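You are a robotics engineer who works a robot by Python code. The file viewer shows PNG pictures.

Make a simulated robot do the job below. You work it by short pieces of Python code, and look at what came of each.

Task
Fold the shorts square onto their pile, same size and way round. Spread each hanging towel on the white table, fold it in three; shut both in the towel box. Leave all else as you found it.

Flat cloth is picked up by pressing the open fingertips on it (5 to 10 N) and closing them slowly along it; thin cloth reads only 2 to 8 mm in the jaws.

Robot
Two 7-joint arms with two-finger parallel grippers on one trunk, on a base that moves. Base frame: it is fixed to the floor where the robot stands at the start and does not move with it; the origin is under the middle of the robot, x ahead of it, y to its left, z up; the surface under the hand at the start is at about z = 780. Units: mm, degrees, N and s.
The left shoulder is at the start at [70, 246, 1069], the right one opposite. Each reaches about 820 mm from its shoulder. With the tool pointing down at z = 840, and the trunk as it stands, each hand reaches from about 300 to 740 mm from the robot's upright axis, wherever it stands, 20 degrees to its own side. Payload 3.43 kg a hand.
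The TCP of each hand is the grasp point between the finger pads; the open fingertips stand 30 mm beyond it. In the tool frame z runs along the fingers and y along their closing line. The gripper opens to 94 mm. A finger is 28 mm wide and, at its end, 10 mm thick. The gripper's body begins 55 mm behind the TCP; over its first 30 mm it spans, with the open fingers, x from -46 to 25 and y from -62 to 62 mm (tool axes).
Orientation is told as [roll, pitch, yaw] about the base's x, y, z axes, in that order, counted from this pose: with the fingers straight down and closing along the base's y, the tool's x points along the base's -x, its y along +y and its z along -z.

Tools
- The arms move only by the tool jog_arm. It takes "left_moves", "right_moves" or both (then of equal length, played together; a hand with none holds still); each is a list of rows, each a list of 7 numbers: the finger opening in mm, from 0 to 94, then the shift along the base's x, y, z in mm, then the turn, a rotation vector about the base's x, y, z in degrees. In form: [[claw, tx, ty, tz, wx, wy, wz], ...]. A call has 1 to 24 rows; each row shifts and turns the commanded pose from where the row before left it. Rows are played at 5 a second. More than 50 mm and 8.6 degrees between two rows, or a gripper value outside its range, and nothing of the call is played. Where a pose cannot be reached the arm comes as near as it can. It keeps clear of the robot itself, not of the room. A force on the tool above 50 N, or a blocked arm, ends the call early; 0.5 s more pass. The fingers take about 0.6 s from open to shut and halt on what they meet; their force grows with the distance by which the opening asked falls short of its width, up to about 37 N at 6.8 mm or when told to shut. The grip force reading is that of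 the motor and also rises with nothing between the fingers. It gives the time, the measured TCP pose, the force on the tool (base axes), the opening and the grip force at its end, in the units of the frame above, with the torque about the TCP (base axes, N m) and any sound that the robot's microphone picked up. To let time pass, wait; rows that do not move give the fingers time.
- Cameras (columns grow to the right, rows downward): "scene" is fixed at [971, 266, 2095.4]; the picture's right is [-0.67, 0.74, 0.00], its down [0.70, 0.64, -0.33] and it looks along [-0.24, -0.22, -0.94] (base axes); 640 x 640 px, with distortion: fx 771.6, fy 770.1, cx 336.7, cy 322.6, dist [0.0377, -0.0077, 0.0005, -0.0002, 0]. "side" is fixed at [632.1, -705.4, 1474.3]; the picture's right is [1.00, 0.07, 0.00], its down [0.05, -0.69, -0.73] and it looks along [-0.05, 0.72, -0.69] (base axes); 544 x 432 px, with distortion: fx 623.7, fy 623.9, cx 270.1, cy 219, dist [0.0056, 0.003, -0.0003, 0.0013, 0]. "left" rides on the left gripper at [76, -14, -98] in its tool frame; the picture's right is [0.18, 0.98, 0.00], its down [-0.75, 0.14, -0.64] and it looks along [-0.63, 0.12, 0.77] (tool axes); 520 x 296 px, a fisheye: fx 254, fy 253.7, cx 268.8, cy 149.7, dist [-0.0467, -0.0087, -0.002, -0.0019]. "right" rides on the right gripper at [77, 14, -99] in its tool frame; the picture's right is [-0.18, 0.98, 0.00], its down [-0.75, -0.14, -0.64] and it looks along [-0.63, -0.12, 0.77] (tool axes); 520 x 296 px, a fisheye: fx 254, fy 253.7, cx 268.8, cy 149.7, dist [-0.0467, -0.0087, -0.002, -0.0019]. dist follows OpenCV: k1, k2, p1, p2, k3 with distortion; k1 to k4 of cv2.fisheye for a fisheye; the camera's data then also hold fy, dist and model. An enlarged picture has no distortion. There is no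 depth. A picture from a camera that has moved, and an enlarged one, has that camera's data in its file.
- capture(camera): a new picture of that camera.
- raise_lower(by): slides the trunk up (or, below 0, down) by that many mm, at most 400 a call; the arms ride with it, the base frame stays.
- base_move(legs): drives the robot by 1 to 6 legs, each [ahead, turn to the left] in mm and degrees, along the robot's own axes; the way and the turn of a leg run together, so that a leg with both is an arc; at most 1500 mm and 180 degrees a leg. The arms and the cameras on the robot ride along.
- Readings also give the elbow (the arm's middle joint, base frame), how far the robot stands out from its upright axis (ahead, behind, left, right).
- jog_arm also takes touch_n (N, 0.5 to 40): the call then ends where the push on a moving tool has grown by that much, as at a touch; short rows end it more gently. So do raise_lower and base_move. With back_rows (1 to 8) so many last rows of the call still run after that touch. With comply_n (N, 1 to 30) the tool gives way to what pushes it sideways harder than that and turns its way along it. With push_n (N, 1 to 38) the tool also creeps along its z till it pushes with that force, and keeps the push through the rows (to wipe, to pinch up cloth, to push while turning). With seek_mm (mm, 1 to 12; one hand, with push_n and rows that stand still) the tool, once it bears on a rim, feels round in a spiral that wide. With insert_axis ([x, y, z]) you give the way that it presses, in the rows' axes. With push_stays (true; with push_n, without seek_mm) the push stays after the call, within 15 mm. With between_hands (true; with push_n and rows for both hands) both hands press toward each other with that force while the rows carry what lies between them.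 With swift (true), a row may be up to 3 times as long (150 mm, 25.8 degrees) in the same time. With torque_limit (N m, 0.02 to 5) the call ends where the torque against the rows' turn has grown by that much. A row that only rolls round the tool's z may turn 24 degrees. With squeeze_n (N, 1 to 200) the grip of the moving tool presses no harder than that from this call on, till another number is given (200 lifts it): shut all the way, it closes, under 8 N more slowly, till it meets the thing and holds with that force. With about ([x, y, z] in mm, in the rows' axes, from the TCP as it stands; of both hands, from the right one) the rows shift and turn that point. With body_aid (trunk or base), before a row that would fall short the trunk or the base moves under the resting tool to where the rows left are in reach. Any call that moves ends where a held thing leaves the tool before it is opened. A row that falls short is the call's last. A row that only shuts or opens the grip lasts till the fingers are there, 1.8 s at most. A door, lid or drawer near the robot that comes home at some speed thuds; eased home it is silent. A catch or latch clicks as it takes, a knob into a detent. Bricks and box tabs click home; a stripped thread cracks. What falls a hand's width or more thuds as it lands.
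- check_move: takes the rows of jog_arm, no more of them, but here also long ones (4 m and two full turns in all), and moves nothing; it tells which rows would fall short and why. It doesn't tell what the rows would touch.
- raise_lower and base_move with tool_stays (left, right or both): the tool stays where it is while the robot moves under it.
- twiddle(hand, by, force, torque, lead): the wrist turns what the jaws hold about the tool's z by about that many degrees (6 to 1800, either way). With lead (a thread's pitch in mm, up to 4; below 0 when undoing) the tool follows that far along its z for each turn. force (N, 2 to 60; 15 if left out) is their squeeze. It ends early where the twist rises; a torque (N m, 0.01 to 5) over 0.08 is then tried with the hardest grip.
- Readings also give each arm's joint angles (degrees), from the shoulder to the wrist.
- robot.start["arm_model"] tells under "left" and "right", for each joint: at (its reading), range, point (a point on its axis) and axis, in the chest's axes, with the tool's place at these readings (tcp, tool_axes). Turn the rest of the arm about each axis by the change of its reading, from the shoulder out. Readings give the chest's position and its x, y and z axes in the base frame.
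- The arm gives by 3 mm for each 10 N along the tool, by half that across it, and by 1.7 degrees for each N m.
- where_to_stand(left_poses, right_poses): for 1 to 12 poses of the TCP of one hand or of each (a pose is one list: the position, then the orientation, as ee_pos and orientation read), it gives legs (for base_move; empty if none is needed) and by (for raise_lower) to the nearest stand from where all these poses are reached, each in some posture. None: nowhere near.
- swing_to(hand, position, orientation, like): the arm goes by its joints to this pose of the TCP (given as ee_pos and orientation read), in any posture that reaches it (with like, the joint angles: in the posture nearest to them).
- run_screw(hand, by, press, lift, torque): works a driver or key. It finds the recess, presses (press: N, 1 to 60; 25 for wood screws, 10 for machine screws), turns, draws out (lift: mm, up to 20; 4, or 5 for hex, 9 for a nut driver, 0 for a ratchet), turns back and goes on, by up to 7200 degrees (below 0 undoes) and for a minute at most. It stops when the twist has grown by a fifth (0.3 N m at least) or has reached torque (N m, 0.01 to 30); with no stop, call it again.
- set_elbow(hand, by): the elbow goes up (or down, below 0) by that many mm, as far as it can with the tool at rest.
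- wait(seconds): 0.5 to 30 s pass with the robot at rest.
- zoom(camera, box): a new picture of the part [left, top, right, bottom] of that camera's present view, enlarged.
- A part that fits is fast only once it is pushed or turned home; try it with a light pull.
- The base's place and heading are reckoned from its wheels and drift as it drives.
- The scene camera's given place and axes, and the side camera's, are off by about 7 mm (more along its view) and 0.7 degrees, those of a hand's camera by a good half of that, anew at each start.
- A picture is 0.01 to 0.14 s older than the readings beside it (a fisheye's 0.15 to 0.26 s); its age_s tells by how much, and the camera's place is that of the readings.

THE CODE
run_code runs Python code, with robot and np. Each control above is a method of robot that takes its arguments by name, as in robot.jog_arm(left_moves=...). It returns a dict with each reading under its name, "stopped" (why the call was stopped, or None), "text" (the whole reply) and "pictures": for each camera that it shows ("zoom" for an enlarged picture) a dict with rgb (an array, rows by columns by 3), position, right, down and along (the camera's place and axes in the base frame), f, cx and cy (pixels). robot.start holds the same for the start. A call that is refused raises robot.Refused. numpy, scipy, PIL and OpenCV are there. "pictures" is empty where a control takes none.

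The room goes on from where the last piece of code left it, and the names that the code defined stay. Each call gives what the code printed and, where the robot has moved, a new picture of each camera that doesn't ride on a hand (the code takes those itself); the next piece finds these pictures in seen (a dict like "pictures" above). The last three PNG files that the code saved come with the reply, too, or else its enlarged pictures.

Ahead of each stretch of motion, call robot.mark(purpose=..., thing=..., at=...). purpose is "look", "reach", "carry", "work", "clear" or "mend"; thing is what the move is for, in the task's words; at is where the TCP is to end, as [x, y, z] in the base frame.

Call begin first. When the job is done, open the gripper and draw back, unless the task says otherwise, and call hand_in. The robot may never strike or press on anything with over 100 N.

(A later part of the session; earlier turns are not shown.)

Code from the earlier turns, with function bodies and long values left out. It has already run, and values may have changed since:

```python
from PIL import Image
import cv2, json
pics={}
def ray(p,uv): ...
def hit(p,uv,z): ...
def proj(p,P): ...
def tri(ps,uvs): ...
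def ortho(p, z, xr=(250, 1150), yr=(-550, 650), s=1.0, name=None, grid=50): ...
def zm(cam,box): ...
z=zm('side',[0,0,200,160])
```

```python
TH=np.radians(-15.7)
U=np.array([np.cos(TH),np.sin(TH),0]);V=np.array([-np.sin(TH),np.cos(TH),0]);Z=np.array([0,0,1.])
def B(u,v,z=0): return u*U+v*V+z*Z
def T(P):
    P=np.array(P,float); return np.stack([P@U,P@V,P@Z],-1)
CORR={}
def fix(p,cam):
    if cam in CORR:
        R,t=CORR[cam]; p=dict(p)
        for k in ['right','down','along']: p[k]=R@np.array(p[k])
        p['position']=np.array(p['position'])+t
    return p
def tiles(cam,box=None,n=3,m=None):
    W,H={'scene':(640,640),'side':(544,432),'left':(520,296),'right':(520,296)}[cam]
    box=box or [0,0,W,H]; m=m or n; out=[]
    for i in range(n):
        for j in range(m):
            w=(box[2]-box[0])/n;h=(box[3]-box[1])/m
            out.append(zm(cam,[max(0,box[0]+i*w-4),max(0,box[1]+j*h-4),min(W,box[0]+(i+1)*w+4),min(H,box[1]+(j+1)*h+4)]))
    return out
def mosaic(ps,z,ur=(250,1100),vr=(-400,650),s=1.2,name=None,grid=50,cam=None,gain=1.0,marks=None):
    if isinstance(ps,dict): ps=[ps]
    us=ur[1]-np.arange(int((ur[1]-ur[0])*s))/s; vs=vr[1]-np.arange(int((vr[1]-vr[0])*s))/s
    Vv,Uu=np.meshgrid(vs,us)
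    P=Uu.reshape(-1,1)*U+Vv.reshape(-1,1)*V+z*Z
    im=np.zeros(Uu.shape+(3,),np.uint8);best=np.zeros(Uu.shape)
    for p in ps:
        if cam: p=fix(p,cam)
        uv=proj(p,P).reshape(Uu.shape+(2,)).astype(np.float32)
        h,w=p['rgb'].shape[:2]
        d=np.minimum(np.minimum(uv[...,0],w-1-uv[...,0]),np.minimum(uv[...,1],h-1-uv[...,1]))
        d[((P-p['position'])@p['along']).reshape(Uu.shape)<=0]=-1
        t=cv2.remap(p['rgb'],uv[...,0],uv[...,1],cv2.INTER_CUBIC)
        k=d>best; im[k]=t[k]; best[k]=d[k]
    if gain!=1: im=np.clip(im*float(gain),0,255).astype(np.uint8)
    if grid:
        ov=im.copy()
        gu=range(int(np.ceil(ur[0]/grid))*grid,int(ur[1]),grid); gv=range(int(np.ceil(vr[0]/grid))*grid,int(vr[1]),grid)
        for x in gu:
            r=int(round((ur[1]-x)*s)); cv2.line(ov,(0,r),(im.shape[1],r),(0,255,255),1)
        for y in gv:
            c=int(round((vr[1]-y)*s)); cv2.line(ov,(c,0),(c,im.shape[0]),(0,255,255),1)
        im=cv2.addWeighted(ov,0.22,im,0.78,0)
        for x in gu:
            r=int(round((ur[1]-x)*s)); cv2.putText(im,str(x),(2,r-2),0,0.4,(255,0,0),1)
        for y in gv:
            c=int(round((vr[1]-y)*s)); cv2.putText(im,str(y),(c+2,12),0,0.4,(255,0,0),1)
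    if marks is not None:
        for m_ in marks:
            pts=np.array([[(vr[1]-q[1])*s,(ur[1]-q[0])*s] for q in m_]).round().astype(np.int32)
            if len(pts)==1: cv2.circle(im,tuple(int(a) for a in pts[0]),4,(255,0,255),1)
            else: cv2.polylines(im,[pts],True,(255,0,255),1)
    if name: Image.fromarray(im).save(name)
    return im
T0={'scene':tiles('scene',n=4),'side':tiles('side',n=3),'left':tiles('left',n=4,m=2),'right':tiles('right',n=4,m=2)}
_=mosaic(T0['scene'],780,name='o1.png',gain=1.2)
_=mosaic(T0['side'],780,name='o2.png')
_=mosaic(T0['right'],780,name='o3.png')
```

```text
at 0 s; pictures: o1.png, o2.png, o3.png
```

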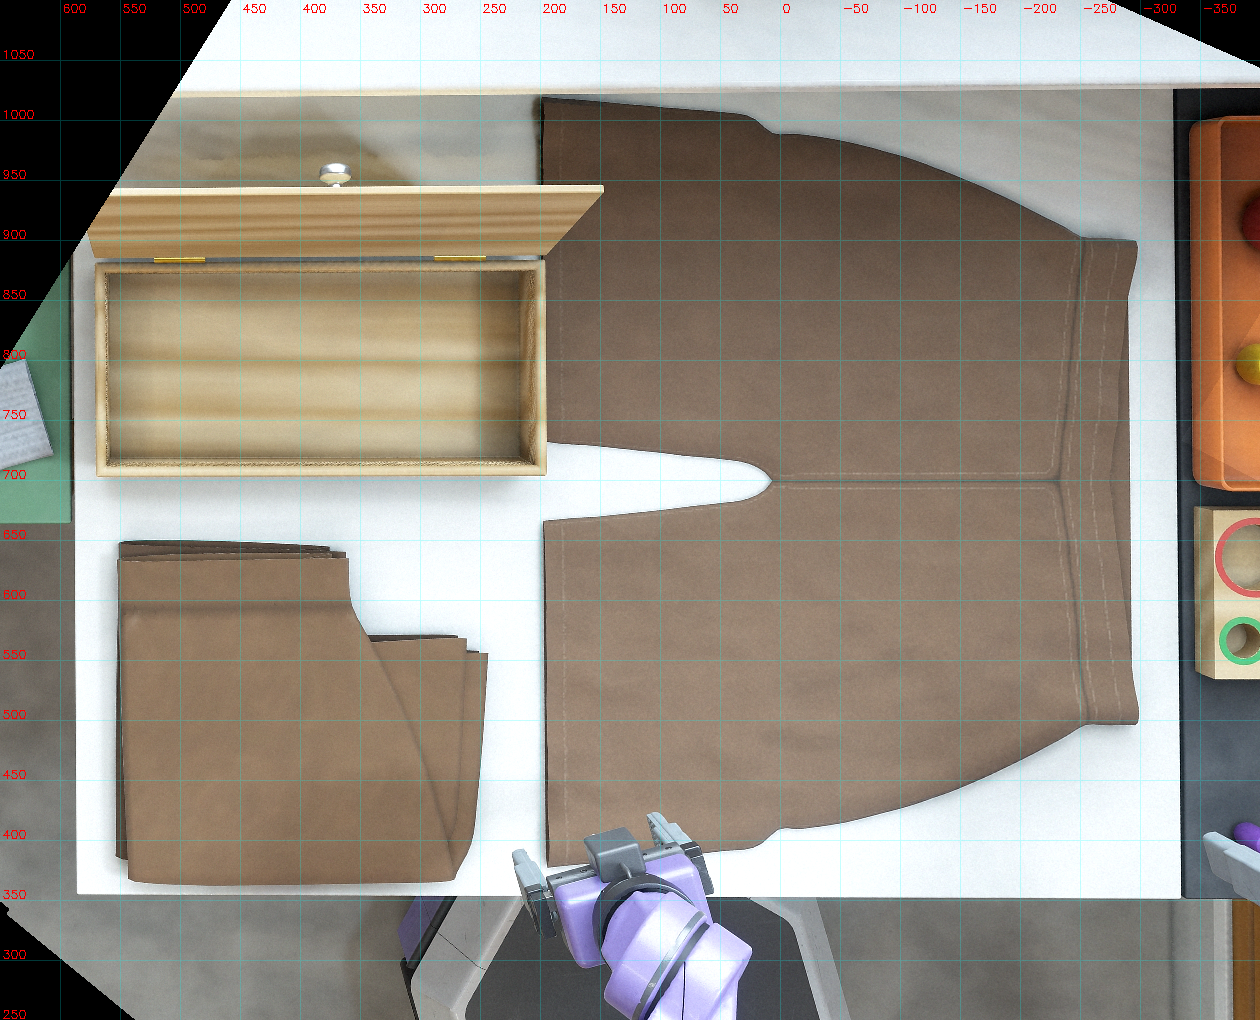

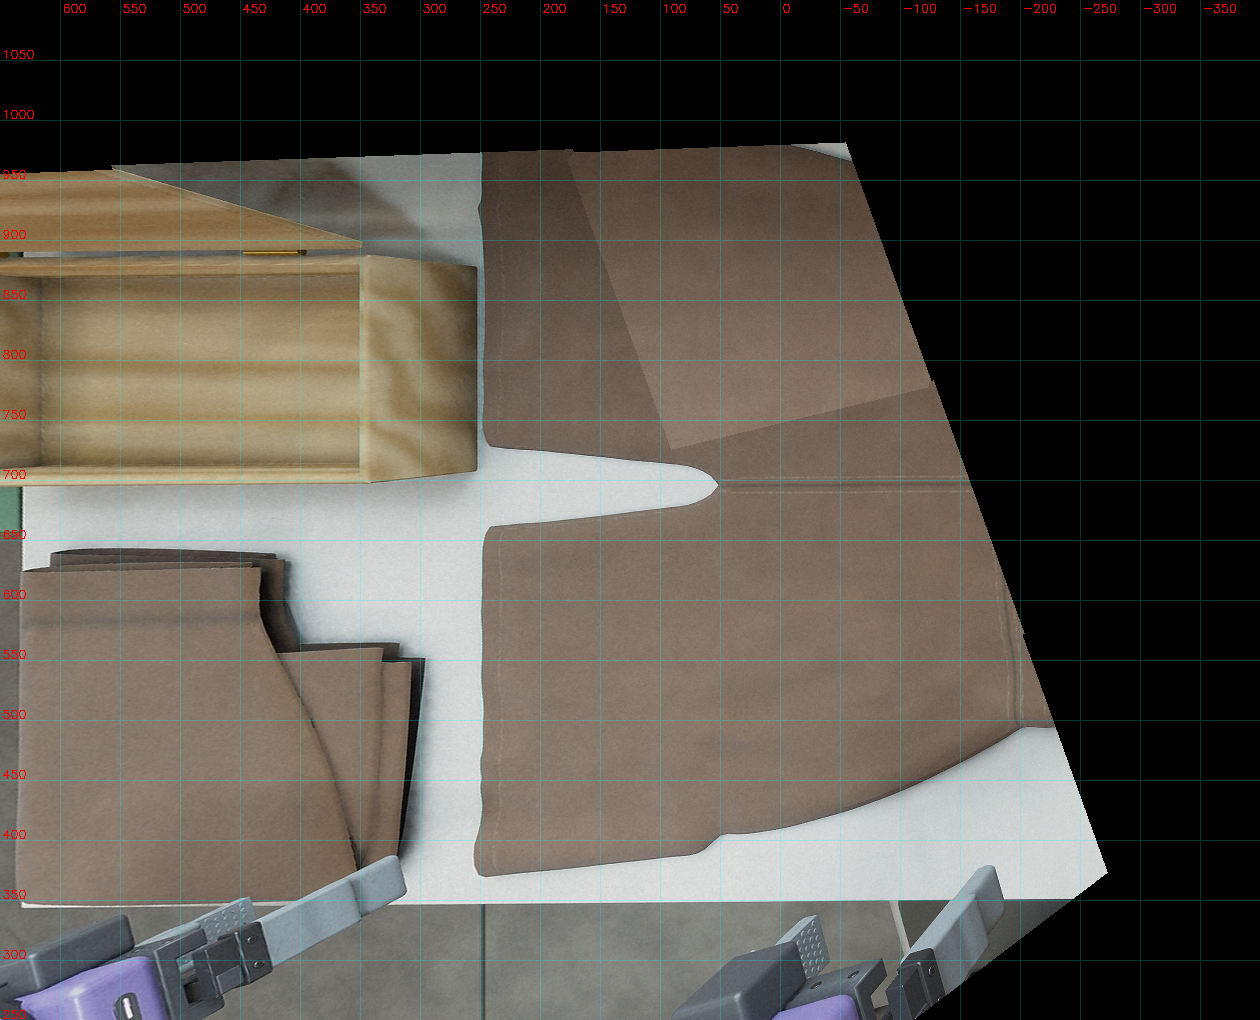

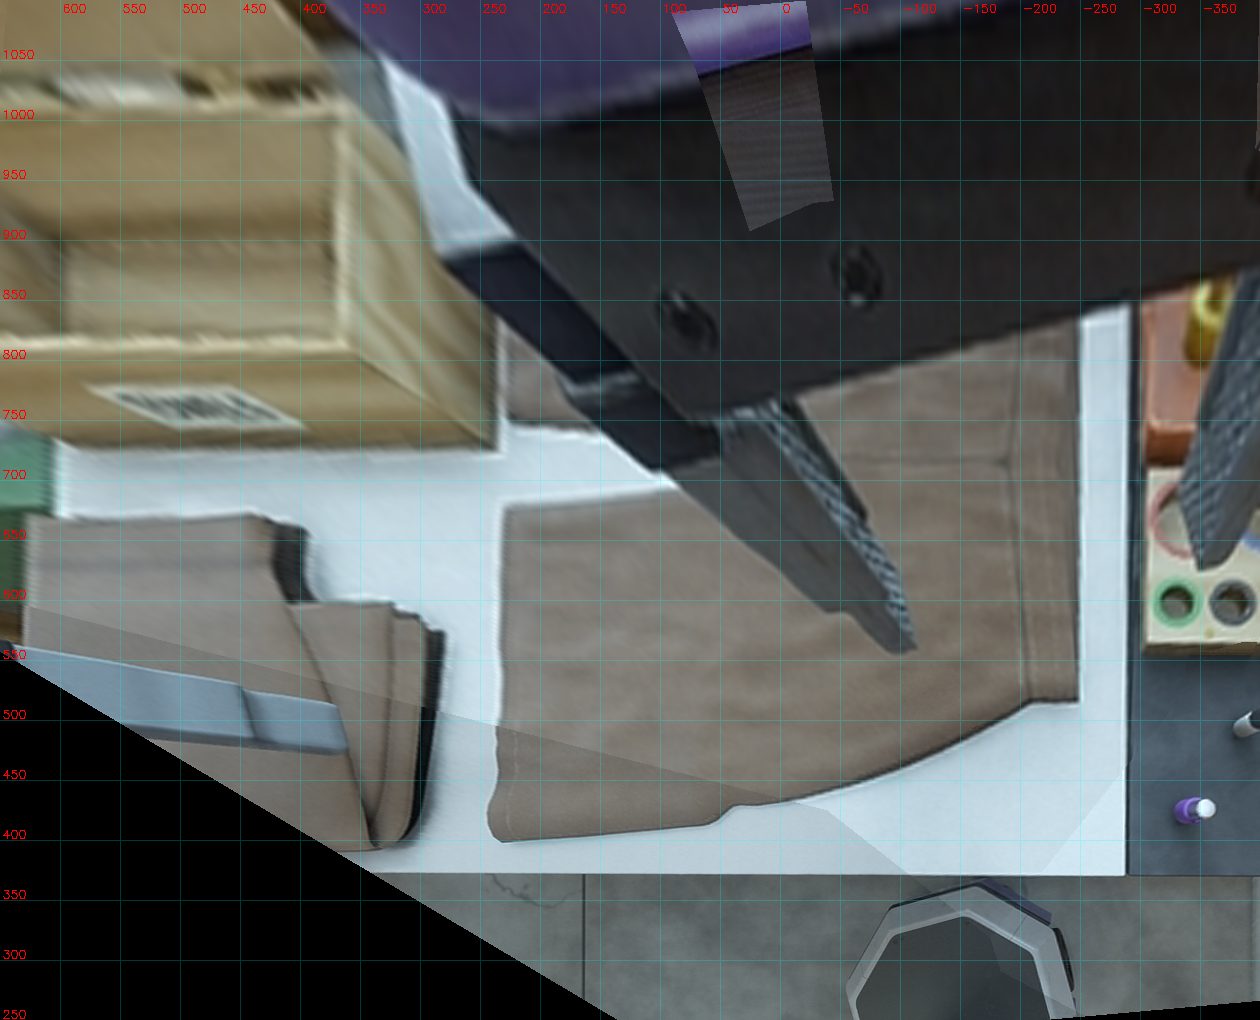

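```python
_=mosaic(T0['left'],780,name='o4.png')
```

```text
at 0 s; pictures: o4.png
```

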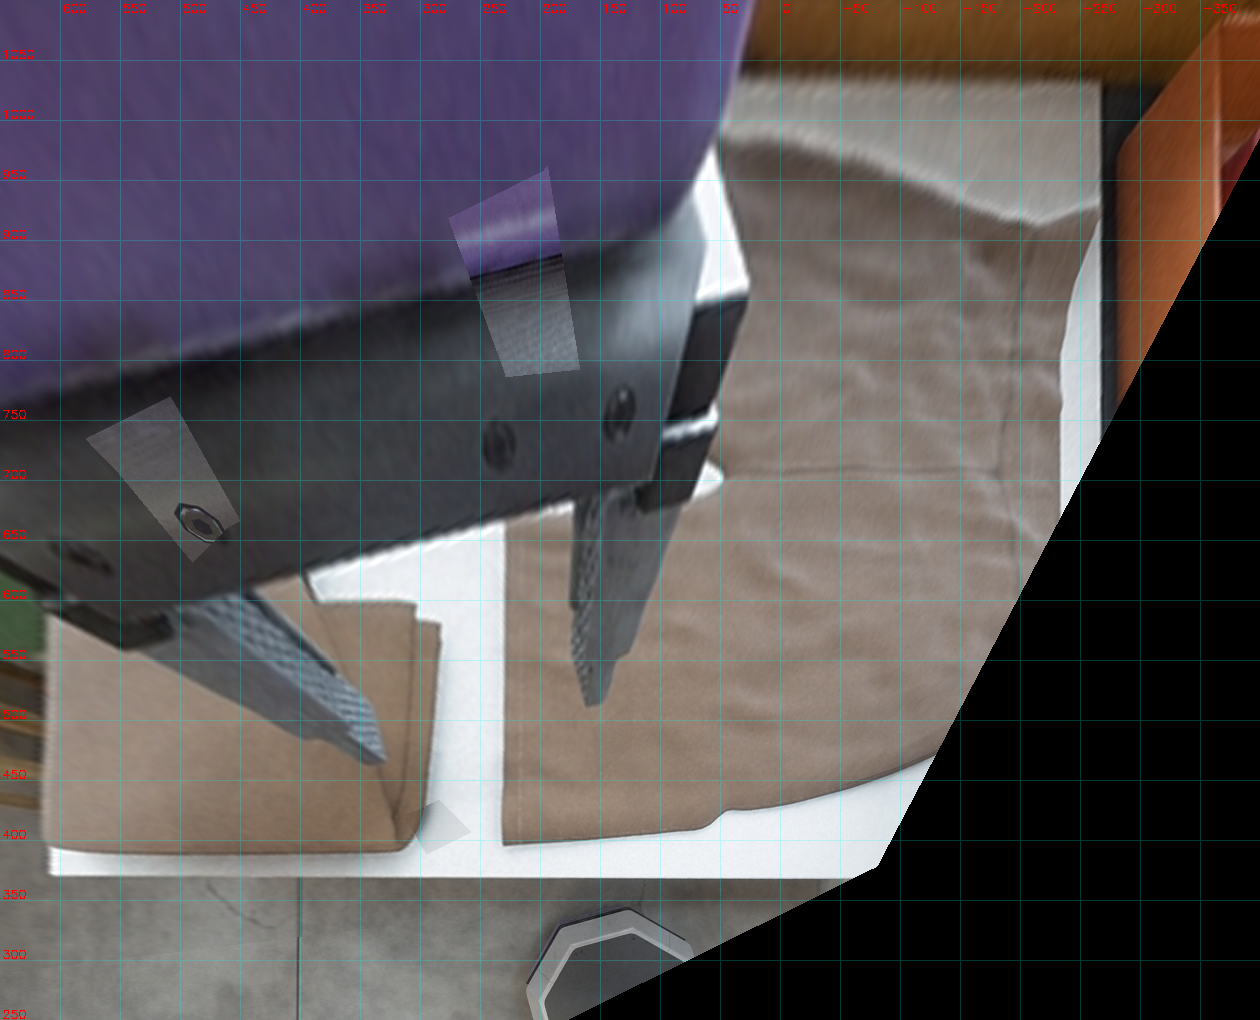

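```python
from scipy.optimize import least_squares
from scipy.spatial.transform import Rotation as Rot
obs={
'tl':dict(scene=(77,893),side=(22,907),left=(49,874)),
'tr':dict(scene=(1181,898),right=(1125,875)),
'hemo':dict(scene=(548,867),side=(483,877),right=(500,842),left=(503,845)),
'hemi':dict(scene=(544,521),side=(491,527),right=(505,506)),
'crotch':dict(scene=(772,481),side=(718,485),left=(724,478)),
'notch':dict(scene=(779,829),side=(721,835),right=(736,805),left=(726,810)),
'wb':dict(scene=(1087,724),side=(1022,728),right=(1031,702)),
'wc':dict(scene=(1138,723),right=(1078,702)),
'p1':dict(scene=(466,638),side=(382,648),right=(393,603),left=(416,604)),
'p2':dict(scene=(488,653),side=(411,663),right=(420,615),left=(441,623)),
'p3':dict(scene=(349,558),side=(260,568),right=(270,520)),
'bt':dict(scene=(546,475),side=(369,482),right=(350,345)),
'bb':dict(side=(477,470),right=(498,450)),
'j':dict(scene=(1060,481),right=(1008,461),left=(1001,470)),
'green':dict(scene=(1243,640),right=(1176,601)),
'ltip1':dict(scene=(519,852),side=(404,876),left=(378,760)),
'ltip2':dict(scene=(655,815),left=(594,706)),
}
cams=['scene','side','left','right']
names=list(obs)
def mdir(cam,px):
    P=B(1100-px[1]/1.2,650-px[0]/1.2,780); d=P-pics[cam]['position']; return d/np.linalg.norm(d)
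def resid(x):
    r=[]
    C={c:(Rot.from_rotvec(np.radians(x[6*i:6*i+3])).as_matrix(),x[6*i+3:6*i+6]) for i,c in enumerate(cams)}
    for i,c in enumerate(cams):
        k=1 if i<2 else 0.5
        r+=list(x[6*i:6*i+3]/(0.7*k))+list(x[6*i+3:6*i+6]/(7*k))
    X=x[24:].reshape(-1,3)
    for n,P in zip(names,X):
        for c,px in obs[n].items():
            d=C[c][0]@mdir(c,px); o=pics[c]['position']+C[c][1]
            e=(P-o)-d*((P-o)@d); r+=list(e/(1.2 if 'tip' not in n else 2.5))
    g=dict(zip(names,X))
    r+=[(g['tl'][2]-g['tr'][2])/0.5,(g['tl'][2]-g['bb'][2])/0.5,(g['tl'][2]-780)/5]
    r+=list((g['ltip1']-[485,94.9+52,897])/4)+list((g['ltip2']-[485,94.9-52,897])/4)
    return np.array(r)
X0=[]
for n in names:
    c=[c for c in obs[n]][-1]; px=obs[n][c]; X0.append(B(1100-px[1]/1.2,650-px[0]/1.2,780))
sol=least_squares(resid,np.r_[np.zeros(24),np.ravel(X0)],loss='soft_l1')
for i,c in enumerate(cams): print(c,sol.x[6*i:6*i+6].round(2))
for n,P in zip(names,sol.x[24:].reshape(-1,3)): print(n,P.round(1),T(P).round(1))
print(np.sort(np.abs(resid(sol.x)))[-10:].round(1))
for i,c in enumerate(cams[:2]): CORR[c]=(Rot.from_rotvec(np.radians(sol.x[6*i:6*i+3])).as_matrix(),sol.x[6*i+3:6*i+6])
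_=mosaic(T0['scene'],783,name='o1.png',gain=1.2,cam='scene')
```

```text
scene [ 1.21 -0.76 -0.31 -0.62 -1.16 -1.08]
side [-0.05 -0.29 -0.5   2.39  0.64 -7.22]
left [-0.17 -0.04  0.16 -2.69  1.24  9.83]
right [-0.02  0.1   0.25 -1.93  4.52  5.93]
tl [521.1 495.8 782.8] [367.5 618.3 782.8]
tr [ 276.2 -373.1  782.8] [ 366.8 -284.4  782.8]
hemo [440.9 116.  790.4] [393.  231.  790.4]
hemi [712.2  40.6 784.6] [674.6 231.8 784.6]
crotch [ 693.4 -148.9  784.7] [707.8  44.3 784.7]
notch [419.1 -74.5 785.7] [423.6  41.7 785.7]
wb [ 435.3 -336.   790.3] [ 510.  -205.7  790.3]
wc [ 425.3 -374.1  791.2] [ 510.6 -245.1  791.2]
p1 [641.7 129.8 802.2] [582.7 298.6 802.2]
p2 [624.9 114.8 799.5] [570.5 279.6 799.5]
p3 [730.  203.9 803.6] [647.6 393.8 803.6]
bt [761.4  38.8 855.2] [722.5 243.4 855.2]
bb [760.8  39.2 782.8] [721.8 243.6 782.8]
j [ 631.4 -370.3  790.2] [ 708.1 -185.6  790.2]
green [ 474.7 -464.8  809.6] [ 582.7 -319.   809.6]
ltip1 [487.6 144.8 875. ] [430.2 271.3 875. ]
ltip2 [487.8  37.9 880.2] [459.3 168.5 880.2]
[ 2.   2.1  2.5  2.8  3.8  4.2  5.5  6.  12.2 14.3]
at 0 s; pictures: o1.png
```

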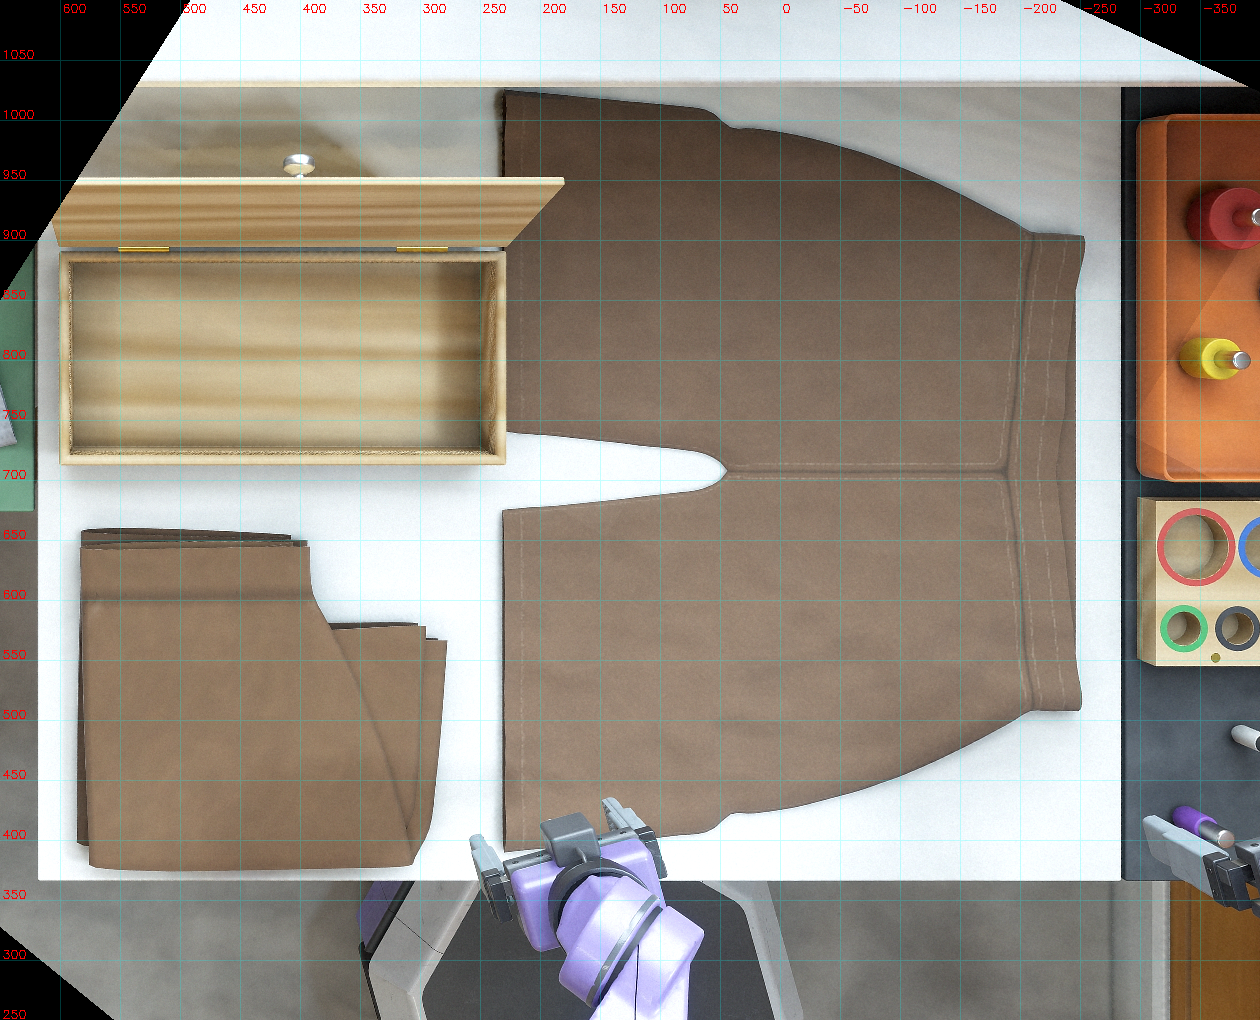

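```python
obs['ltip1']=dict(scene=(519,852),side=(253,912),left=(380,758))
obs['ltip2']=dict(scene=(655,815),side=(404,876),left=(594,706))
obs['rtip1']=dict(scene=(1208,838),side=(818,922),right=(905,652))
obs['rtip2']=dict(side=(992,868),right=(1208,566))
names=list(obs)
def resid(x):
    r=[]
    C={c:(Rot.from_rotvec(np.radians(x[6*i:6*i+3])).as_matrix(),x[6*i+3:6*i+6]) for i,c in enumerate(cams)}
    for i,c in enumerate(cams):
        k=1 if i<2 else 0.5
        r+=list(x[6*i:6*i+3]/(0.7*k))+list(x[6*i+3:6*i+6]/(7*k))
    X=x[24:].reshape(-1,3)
    for n,P in zip(names,X):
        for c,px in obs[n].items():
            d=C[c][0]@mdir(c,px); o=pics[c]['position']+C[c][1]
            e=(P-o)-d*((P-o)@d); r+=list(e/(1.2 if 'tip' not in n else 4))
    g=dict(zip(names,X))
    r+=[(g['tl'][2]-g['tr'][2])/0.5,(g['tl'][2]-g['bb'][2])/0.5,(g['tl'][2]-780)/5]
    r+=list((g['ltip1']-[485,94.9+52,897])/4)+list((g['ltip2']-[485,94.9-52,897])/4)
    r+=list((g['rtip1']-[408.8,-355.6+52,993])/4)+list((g['rtip2']-[408.8,-355.6-52,993])/4)
    return np.array(r)
X0=[]
for n in names:
    c=[c for c in obs[n]][-1]; px=obs[n][c]; X0.append(B(1100-px[1]/1.2,650-px[0]/1.2,780))
sol=least_squares(resid,np.r_[np.zeros(24),np.ravel(X0)],loss='soft_l1')
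for i,c in enumerate(cams): print(c,sol.x[6*i:6*i+6].round(2))
for n,P in zip(names,sol.x[24:].reshape(-1,3)): print(n,P.round(1),T(P).round(1))
print(np.sort(np.abs(resid(sol.x)))[-10:].round(1))
for i,c in enumerate(cams[:2]): CORR[c]=(Rot.from_rotvec(np.radians(sol.x[6*i:6*i+3])).as_matrix(),sol.x[6*i+3:6*i+6])
_=mosaic(T0['scene'],783,name='o1.png',gain=1.2,cam='scene')
z=zm('side',[200,50,400,190]); Image.fromarray(z['rgb']).resize((1088,z['rgb'].shape[0]*2),Image.LANCZOS).save('z.png')
z=zm('scene',[385,300,615,550]); Image.fromarray(z['rgb']).resize((z['rgb'].shape[1]*2,z['rgb'].shape[0]*2),Image.LANCZOS).save('z2.png')
```

```text
scene [ 1.01 -0.8  -0.33 -2.18  1.07 -0.23]
side [-0.1  -0.5  -0.6  -2.14 -1.59 -4.53]
left [-0.31  0.12  0.06 -2.54  0.22 12.22]
right [-0.07  0.23  0.27 -1.79  2.28  8.76]
tl [521.1 493.2 784.2] [368.2 615.8 784.2]
tr [ 275.  -375.8  784.2] [ 366.4 -287.3  784.2]
hemo [440.3 114.1 791.7] [393.  229.  791.7]
hemi [711.5  38.3 786.2] [674.6 229.4 786.2]
crotch [ 692.5 -151.3  786.6] [707.6  41.8 786.6]
notch [418.3 -76.8 787.3] [423.5  39.3 787.3]
wb [ 434.4 -338.6  792.5] [ 509.8 -208.4  792.5]
wc [ 424.5 -376.4  794. ] [ 510.6 -247.5  794. ]
p1 [641.1 127.7 803.7] [582.7 296.4 803.7]
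p2 [624.3 112.7 801.1] [570.5 277.5 801.1]
p3 [729.4 201.8 805. ] [647.6 391.6 805. ]
bt [760.6  36.9 856.8] [722.2 241.3 856.8]
bb [760.2  37.2 784.2] [721.8 241.5 784.2]
j [ 630.4 -372.7  792.7] [ 707.8 -188.2  792.7]
green [ 473.8 -467.   812.8] [ 582.5 -321.3  812.8]
ltip1 [488.5 146.2 894.4] [430.7 272.9 894.4]
ltip2 [485.6  40.  894.6] [456.6 169.9 894.6]
rtip1 [ 411.9 -302.7  988.8] [ 478.4 -179.9  988.8]
rtip2 [ 409.3 -408.1  990.3] [ 504.4 -282.1  990.3]
[1.9 1.9 2.  2.2 2.2 2.4 2.5 2.5 2.7 3.5]
at 0 s; pictures: o1.png, z.png, z2.png
```

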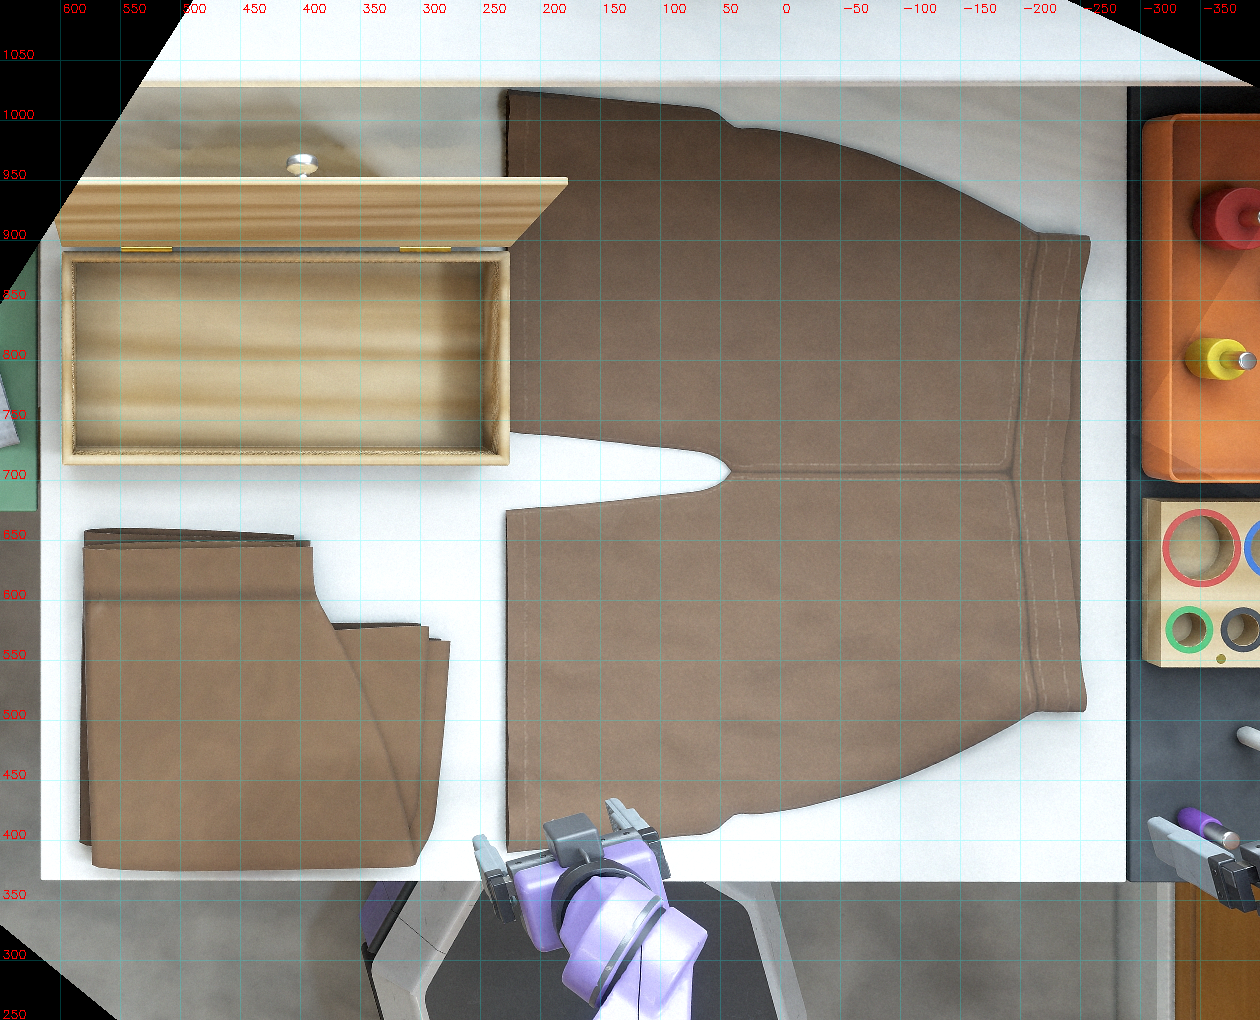

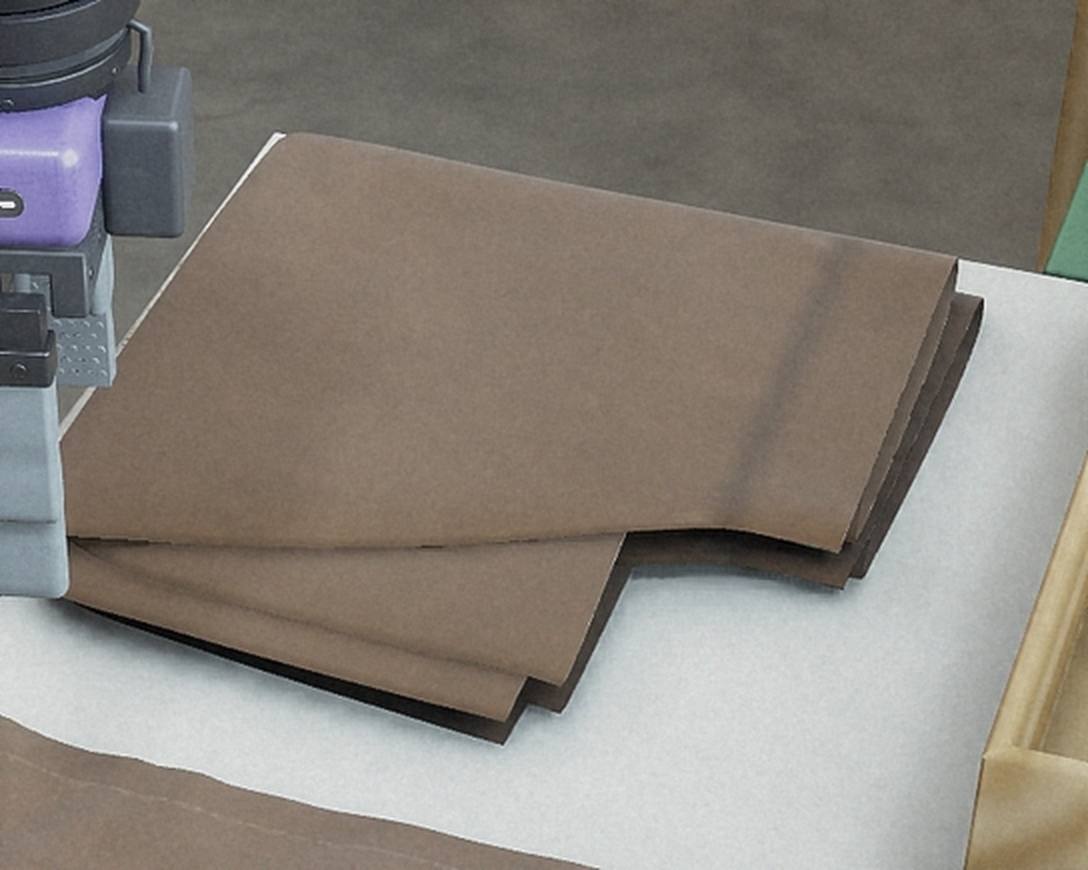

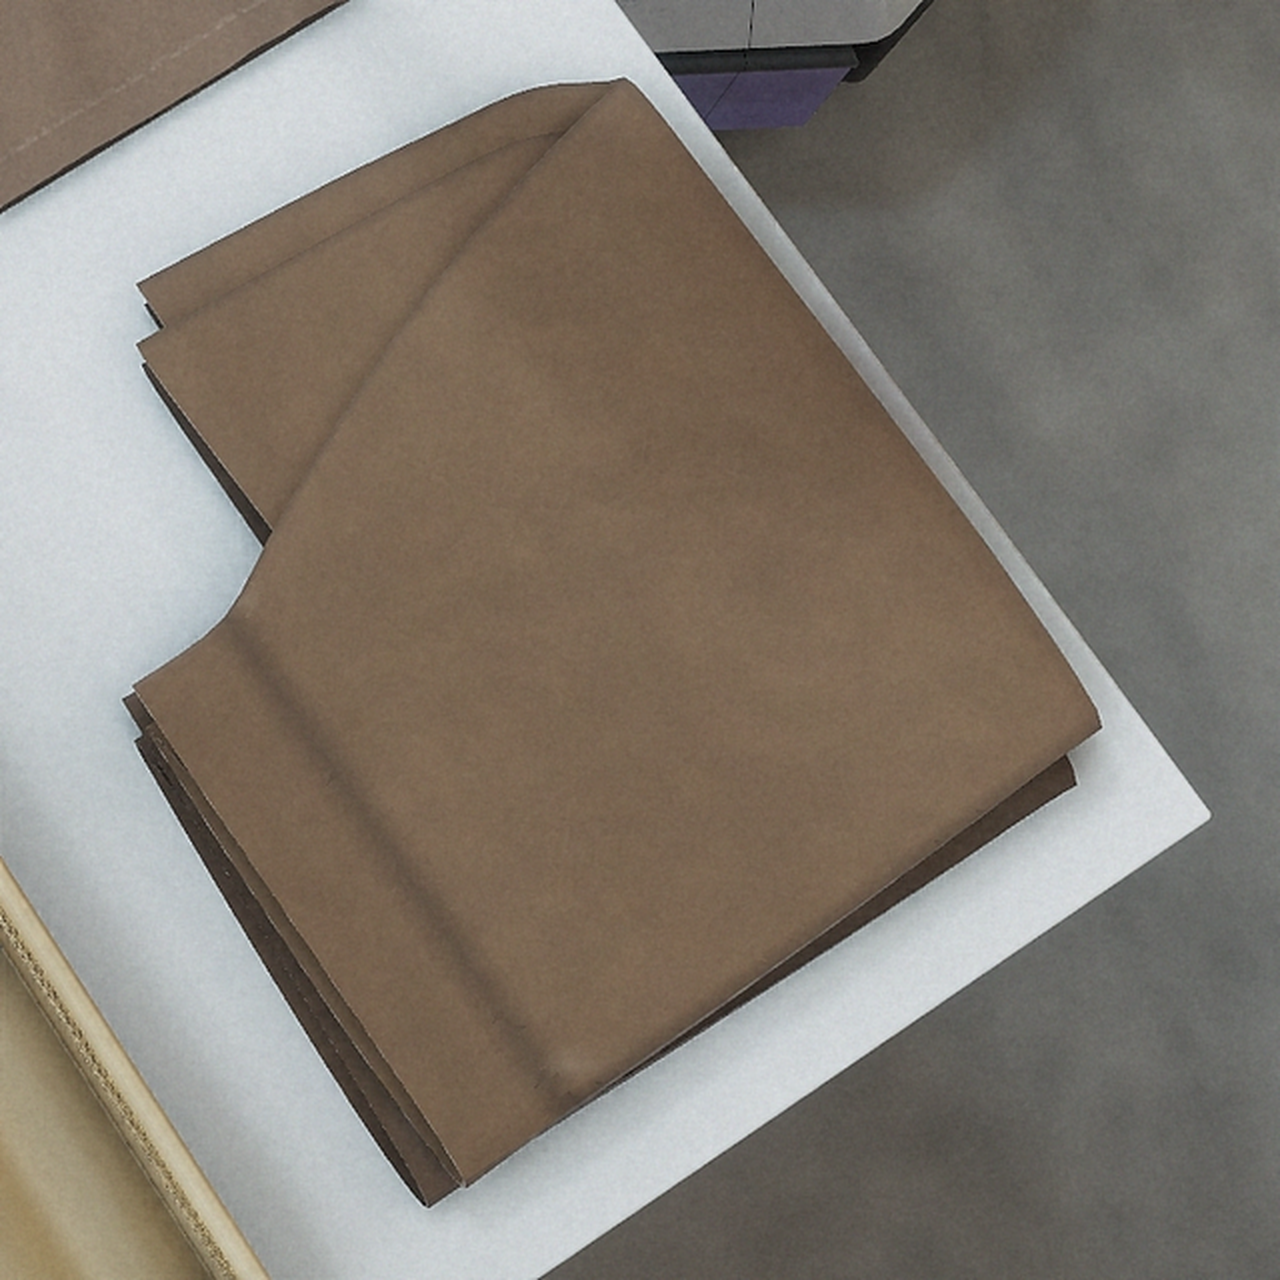

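```python
zr=zm('right',[400,170,520,296]); Image.fromarray(zr['rgb']).resize((1040,1040),Image.LANCZOS).save('z.png')
zl=zm('left',[0,170,130,296]); Image.fromarray(zl['rgb']).resize((1040,1040),Image.LANCZOS).save('z2.png')
zs=zm('side',[400,20,544,250]); Image.fromarray(zs['rgb']).save('z3.png')
print(zr['rgb'].shape,zl['rgb'].shape,zs['rgb'].shape)
```

```text
(520, 520, 3) (520, 520, 3) (435, 544, 3)
at 0 s; pictures: z.png, z2.png, z3.png
```

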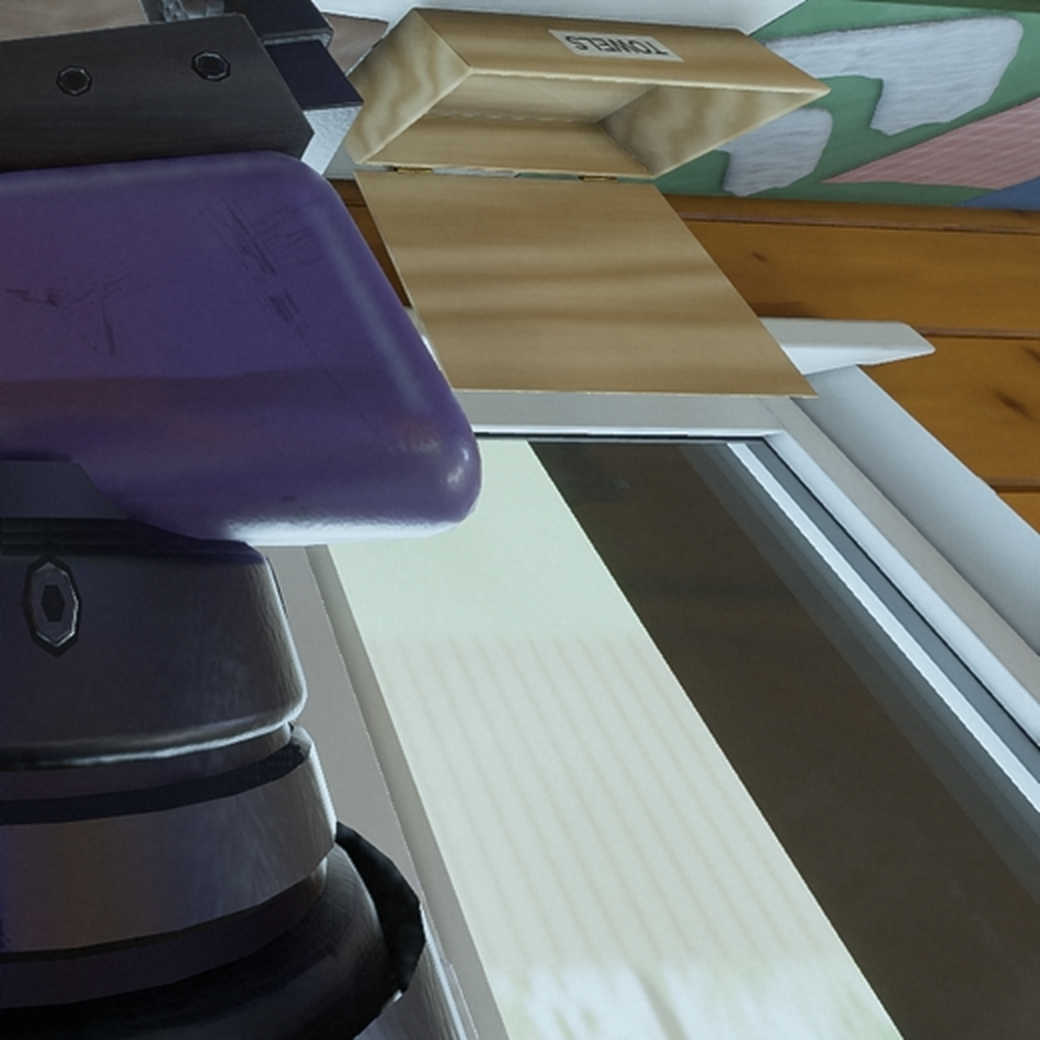

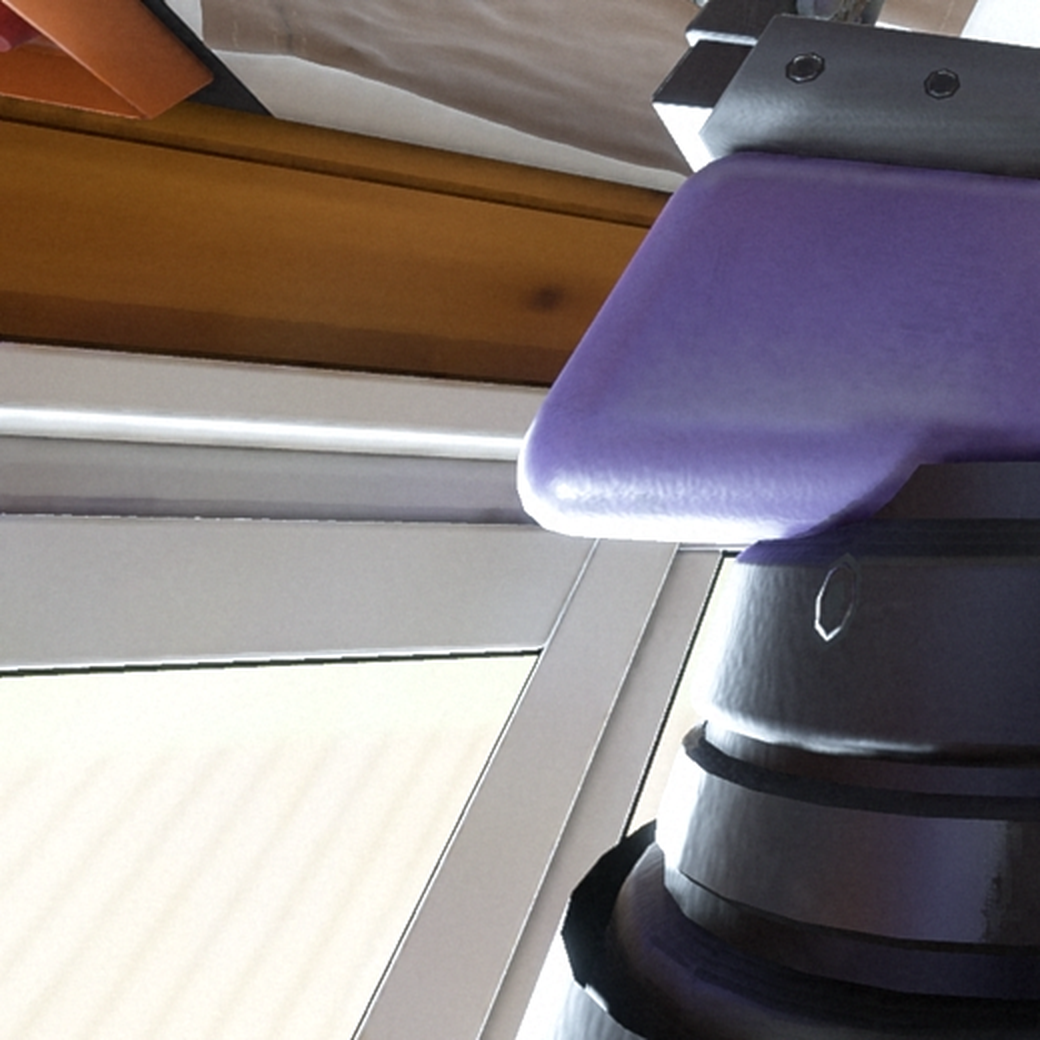

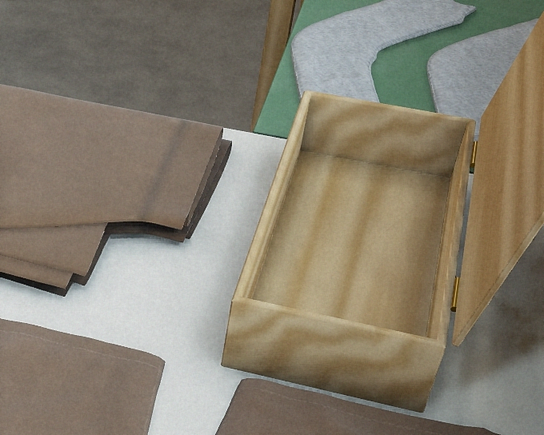

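```python
import time
def hit_u(p,uv,u):
    d=ray(p,uv)[0];o=p['position']; return T(o+d*((u-o@U)/(d@U))).round(1)
def hit_v(p,uv,v):
    d=ray(p,uv)[0];o=p['position']; return T(o+d*((v-o@V)/(d@V))).round(1)
sc=fix(pics['scene'],'scene'); print('scene cam',T(sc['position']))
for u in [995,1005,1015]:
    print('sill low',hit_u(zl,(100,178),u),'sill top',hit_u(zl,(100,210),u),'right',hit_u(zr,(430,161),u), hit_u(zr,(466,175),u))
for z_ in [940,960,980,1000,1020]: print(z_, 863+(1029-863)*(2095-z_)/(2095-783))
print('wall/table',T(hit(zl,(200,75),783)))
# lid top right corner
print('lid corner',hit_v(sc,(182.5,424),241), 'left corner', hit_u(zr,(409,198),935))
print('lid hinge',hit_v(sc,(228,431),241))
# box rim from the mosaic
def m2(px,z,ur1=1100,vr1=650,s=1.2,z0=783,cam=None):
    o=(cam or sc)['position']; P=B(ur1-px[1]/s,vr1-px[0]/s,z0); return T(o+(P-o)*(z-o[2])/(z0-o[2])).round(1)
for px in [(63,252),(509,252),(63,464),(509,464),(74,262),(500,262),(74,453),(500,453)]: print(px,m2(px,857))
print('pile',[m2(px,805) for px in [(84,547),(312,547),(93,866),(415,865)]],[m2(px,801) for px in [(429,627),(450,641)]])
print('knob',[m2((302,164),z_) for z_ in (980,1000,1020)])
for px in [(1020,150),(1140,225)]: pass
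print(robot.where_to_stand.__doc__)
```

```text
scene cam [ 860.40614204  519.26751683 2095.17257669]
sill low [ 995.  -143.6  940.6] sill top [ 995.  -115.6  969.7] right [995.  825.6 956.6] [995.  875.7 980.8]
sill low [1005.  -149.   939.2] sill top [1005.  -120.5  968.9] right [1005.   843.8  953.8] [1005.   894.8  978.4]
sill low [1015.  -154.3  937.9] sill top [1015.  -125.4  968. ] right [1015.   862.   950.9] [1015.   913.9  976. ]
940 1009.1356707317073
960 1006.6051829268292
980 1004.0746951219512
1000 1001.5442073170732
1020 999.0137195121952
wall/table [1046.40522617 -183.54262523  783.        ]
lid corner [ 933.4  241.  1028.2] left corner [ 935.   585.  1031.6]
lid hinge [889.4 241.  837. ]
(63, 252) [888.3 593.1 857. ]
(509, 252) [888.3 242.4 857. ]
(63, 464) [721.6 593.1 857. ]
(509, 464) [721.6 242.4 857. ]
(74, 262) [880.5 584.4 857. ]
(500, 262) [880.5 249.5 857. ]
(74, 453) [730.3 584.4 857. ]
(500, 453) [730.3 249.5 857. ]
pile [array([647.8, 579. , 805. ]), array([647.8, 392.2, 805. ]), array([386.4, 571.6, 805. ]), array([387.2, 307.8, 805. ])] [array([581.4, 295.6, 801. ]), array([569.9, 278.4, 801. ])]
knob [array([947.9, 416.5, 980. ]), array([ 946.3,  418.3, 1000. ]), array([ 944.7,  420.2, 1020. ])]
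None
at 0 s; pictures: none, as the robot has not moved
```

```python
def hit_x(p,uv,x):
    d=ray(p,uv)[0];o=p['position']; return (o+d*((x-o[0])/d[0])).round(0)
for x in [60,100,140,180]:
    print(x,hit_x(sc,(502,48),x),hit_x(sc,(590,114),x),'low corner',hit_x(sc,(468,46),x))
print('column foot',[hit(sc,(552,228),z_).round() for z_ in (150,250,350)], [hit(sc,(480,172),z_).round() for z_ in (150,250,350)])
R0=np.diag([-1.,1,-1])
def Rof(o): return Rot.from_euler('xyz',o,degrees=True).as_matrix()@R0
def Oof(R): return Rot.from_matrix(R@R0).as_euler('xyz',degrees=True)
def RT(yaw=0,tilt=0,roll=0):
    # yaw counted from the table's depth axis; tilt: fingers lean that way; roll: about that horizontal axis
    return Rof([roll,-tilt,yaw-15.7])
def tip2tcp(tip,R): return np.array(tip,float)-30*R[:,2]
def pose(P,R): return [float(a) for a in list(P)+list(Oof(R))]
RL=RT(28,35); RR=RT(0,25)
PL=tip2tcp(B(1012,204,792),RL); PR=tip2tcp(B(900,-225,790),RR)
print(robot.where_to_stand(left_poses=[pose(PL,RL)],right_poses=[pose(PR,RR)]))
```

```text
60 [  60. -127.  869.] [ 60.  79. 862.] low corner [  60. -198.  814.]
100 [ 100. -110.  923.] [100.  87. 916.] low corner [ 100. -177.  870.]
140 [140. -93. 977.] [140.  96. 971.] low corner [ 140. -157.  927.]
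180 [ 180.  -75. 1031.] [ 180.  104. 1025.] low corner [ 180. -136.  983.]
column foot [array([-104.,  108.,  150.]), array([-49., 117., 250.]), array([  6., 125., 350.])] [array([-107., -147.,  150.]), array([ -52., -126.,  250.]), array([   4., -105.,  350.])]
{'stopped': None, 'text': 'legs: [[375.0, 0.0], [0.0, -30.0]]\nby: 0.0', 'legs': [[375.0, 0.0], [0.0, -30.0]], 'by': 0.0, 'pictures': {}}
at 0 s; pictures: scene, side
```

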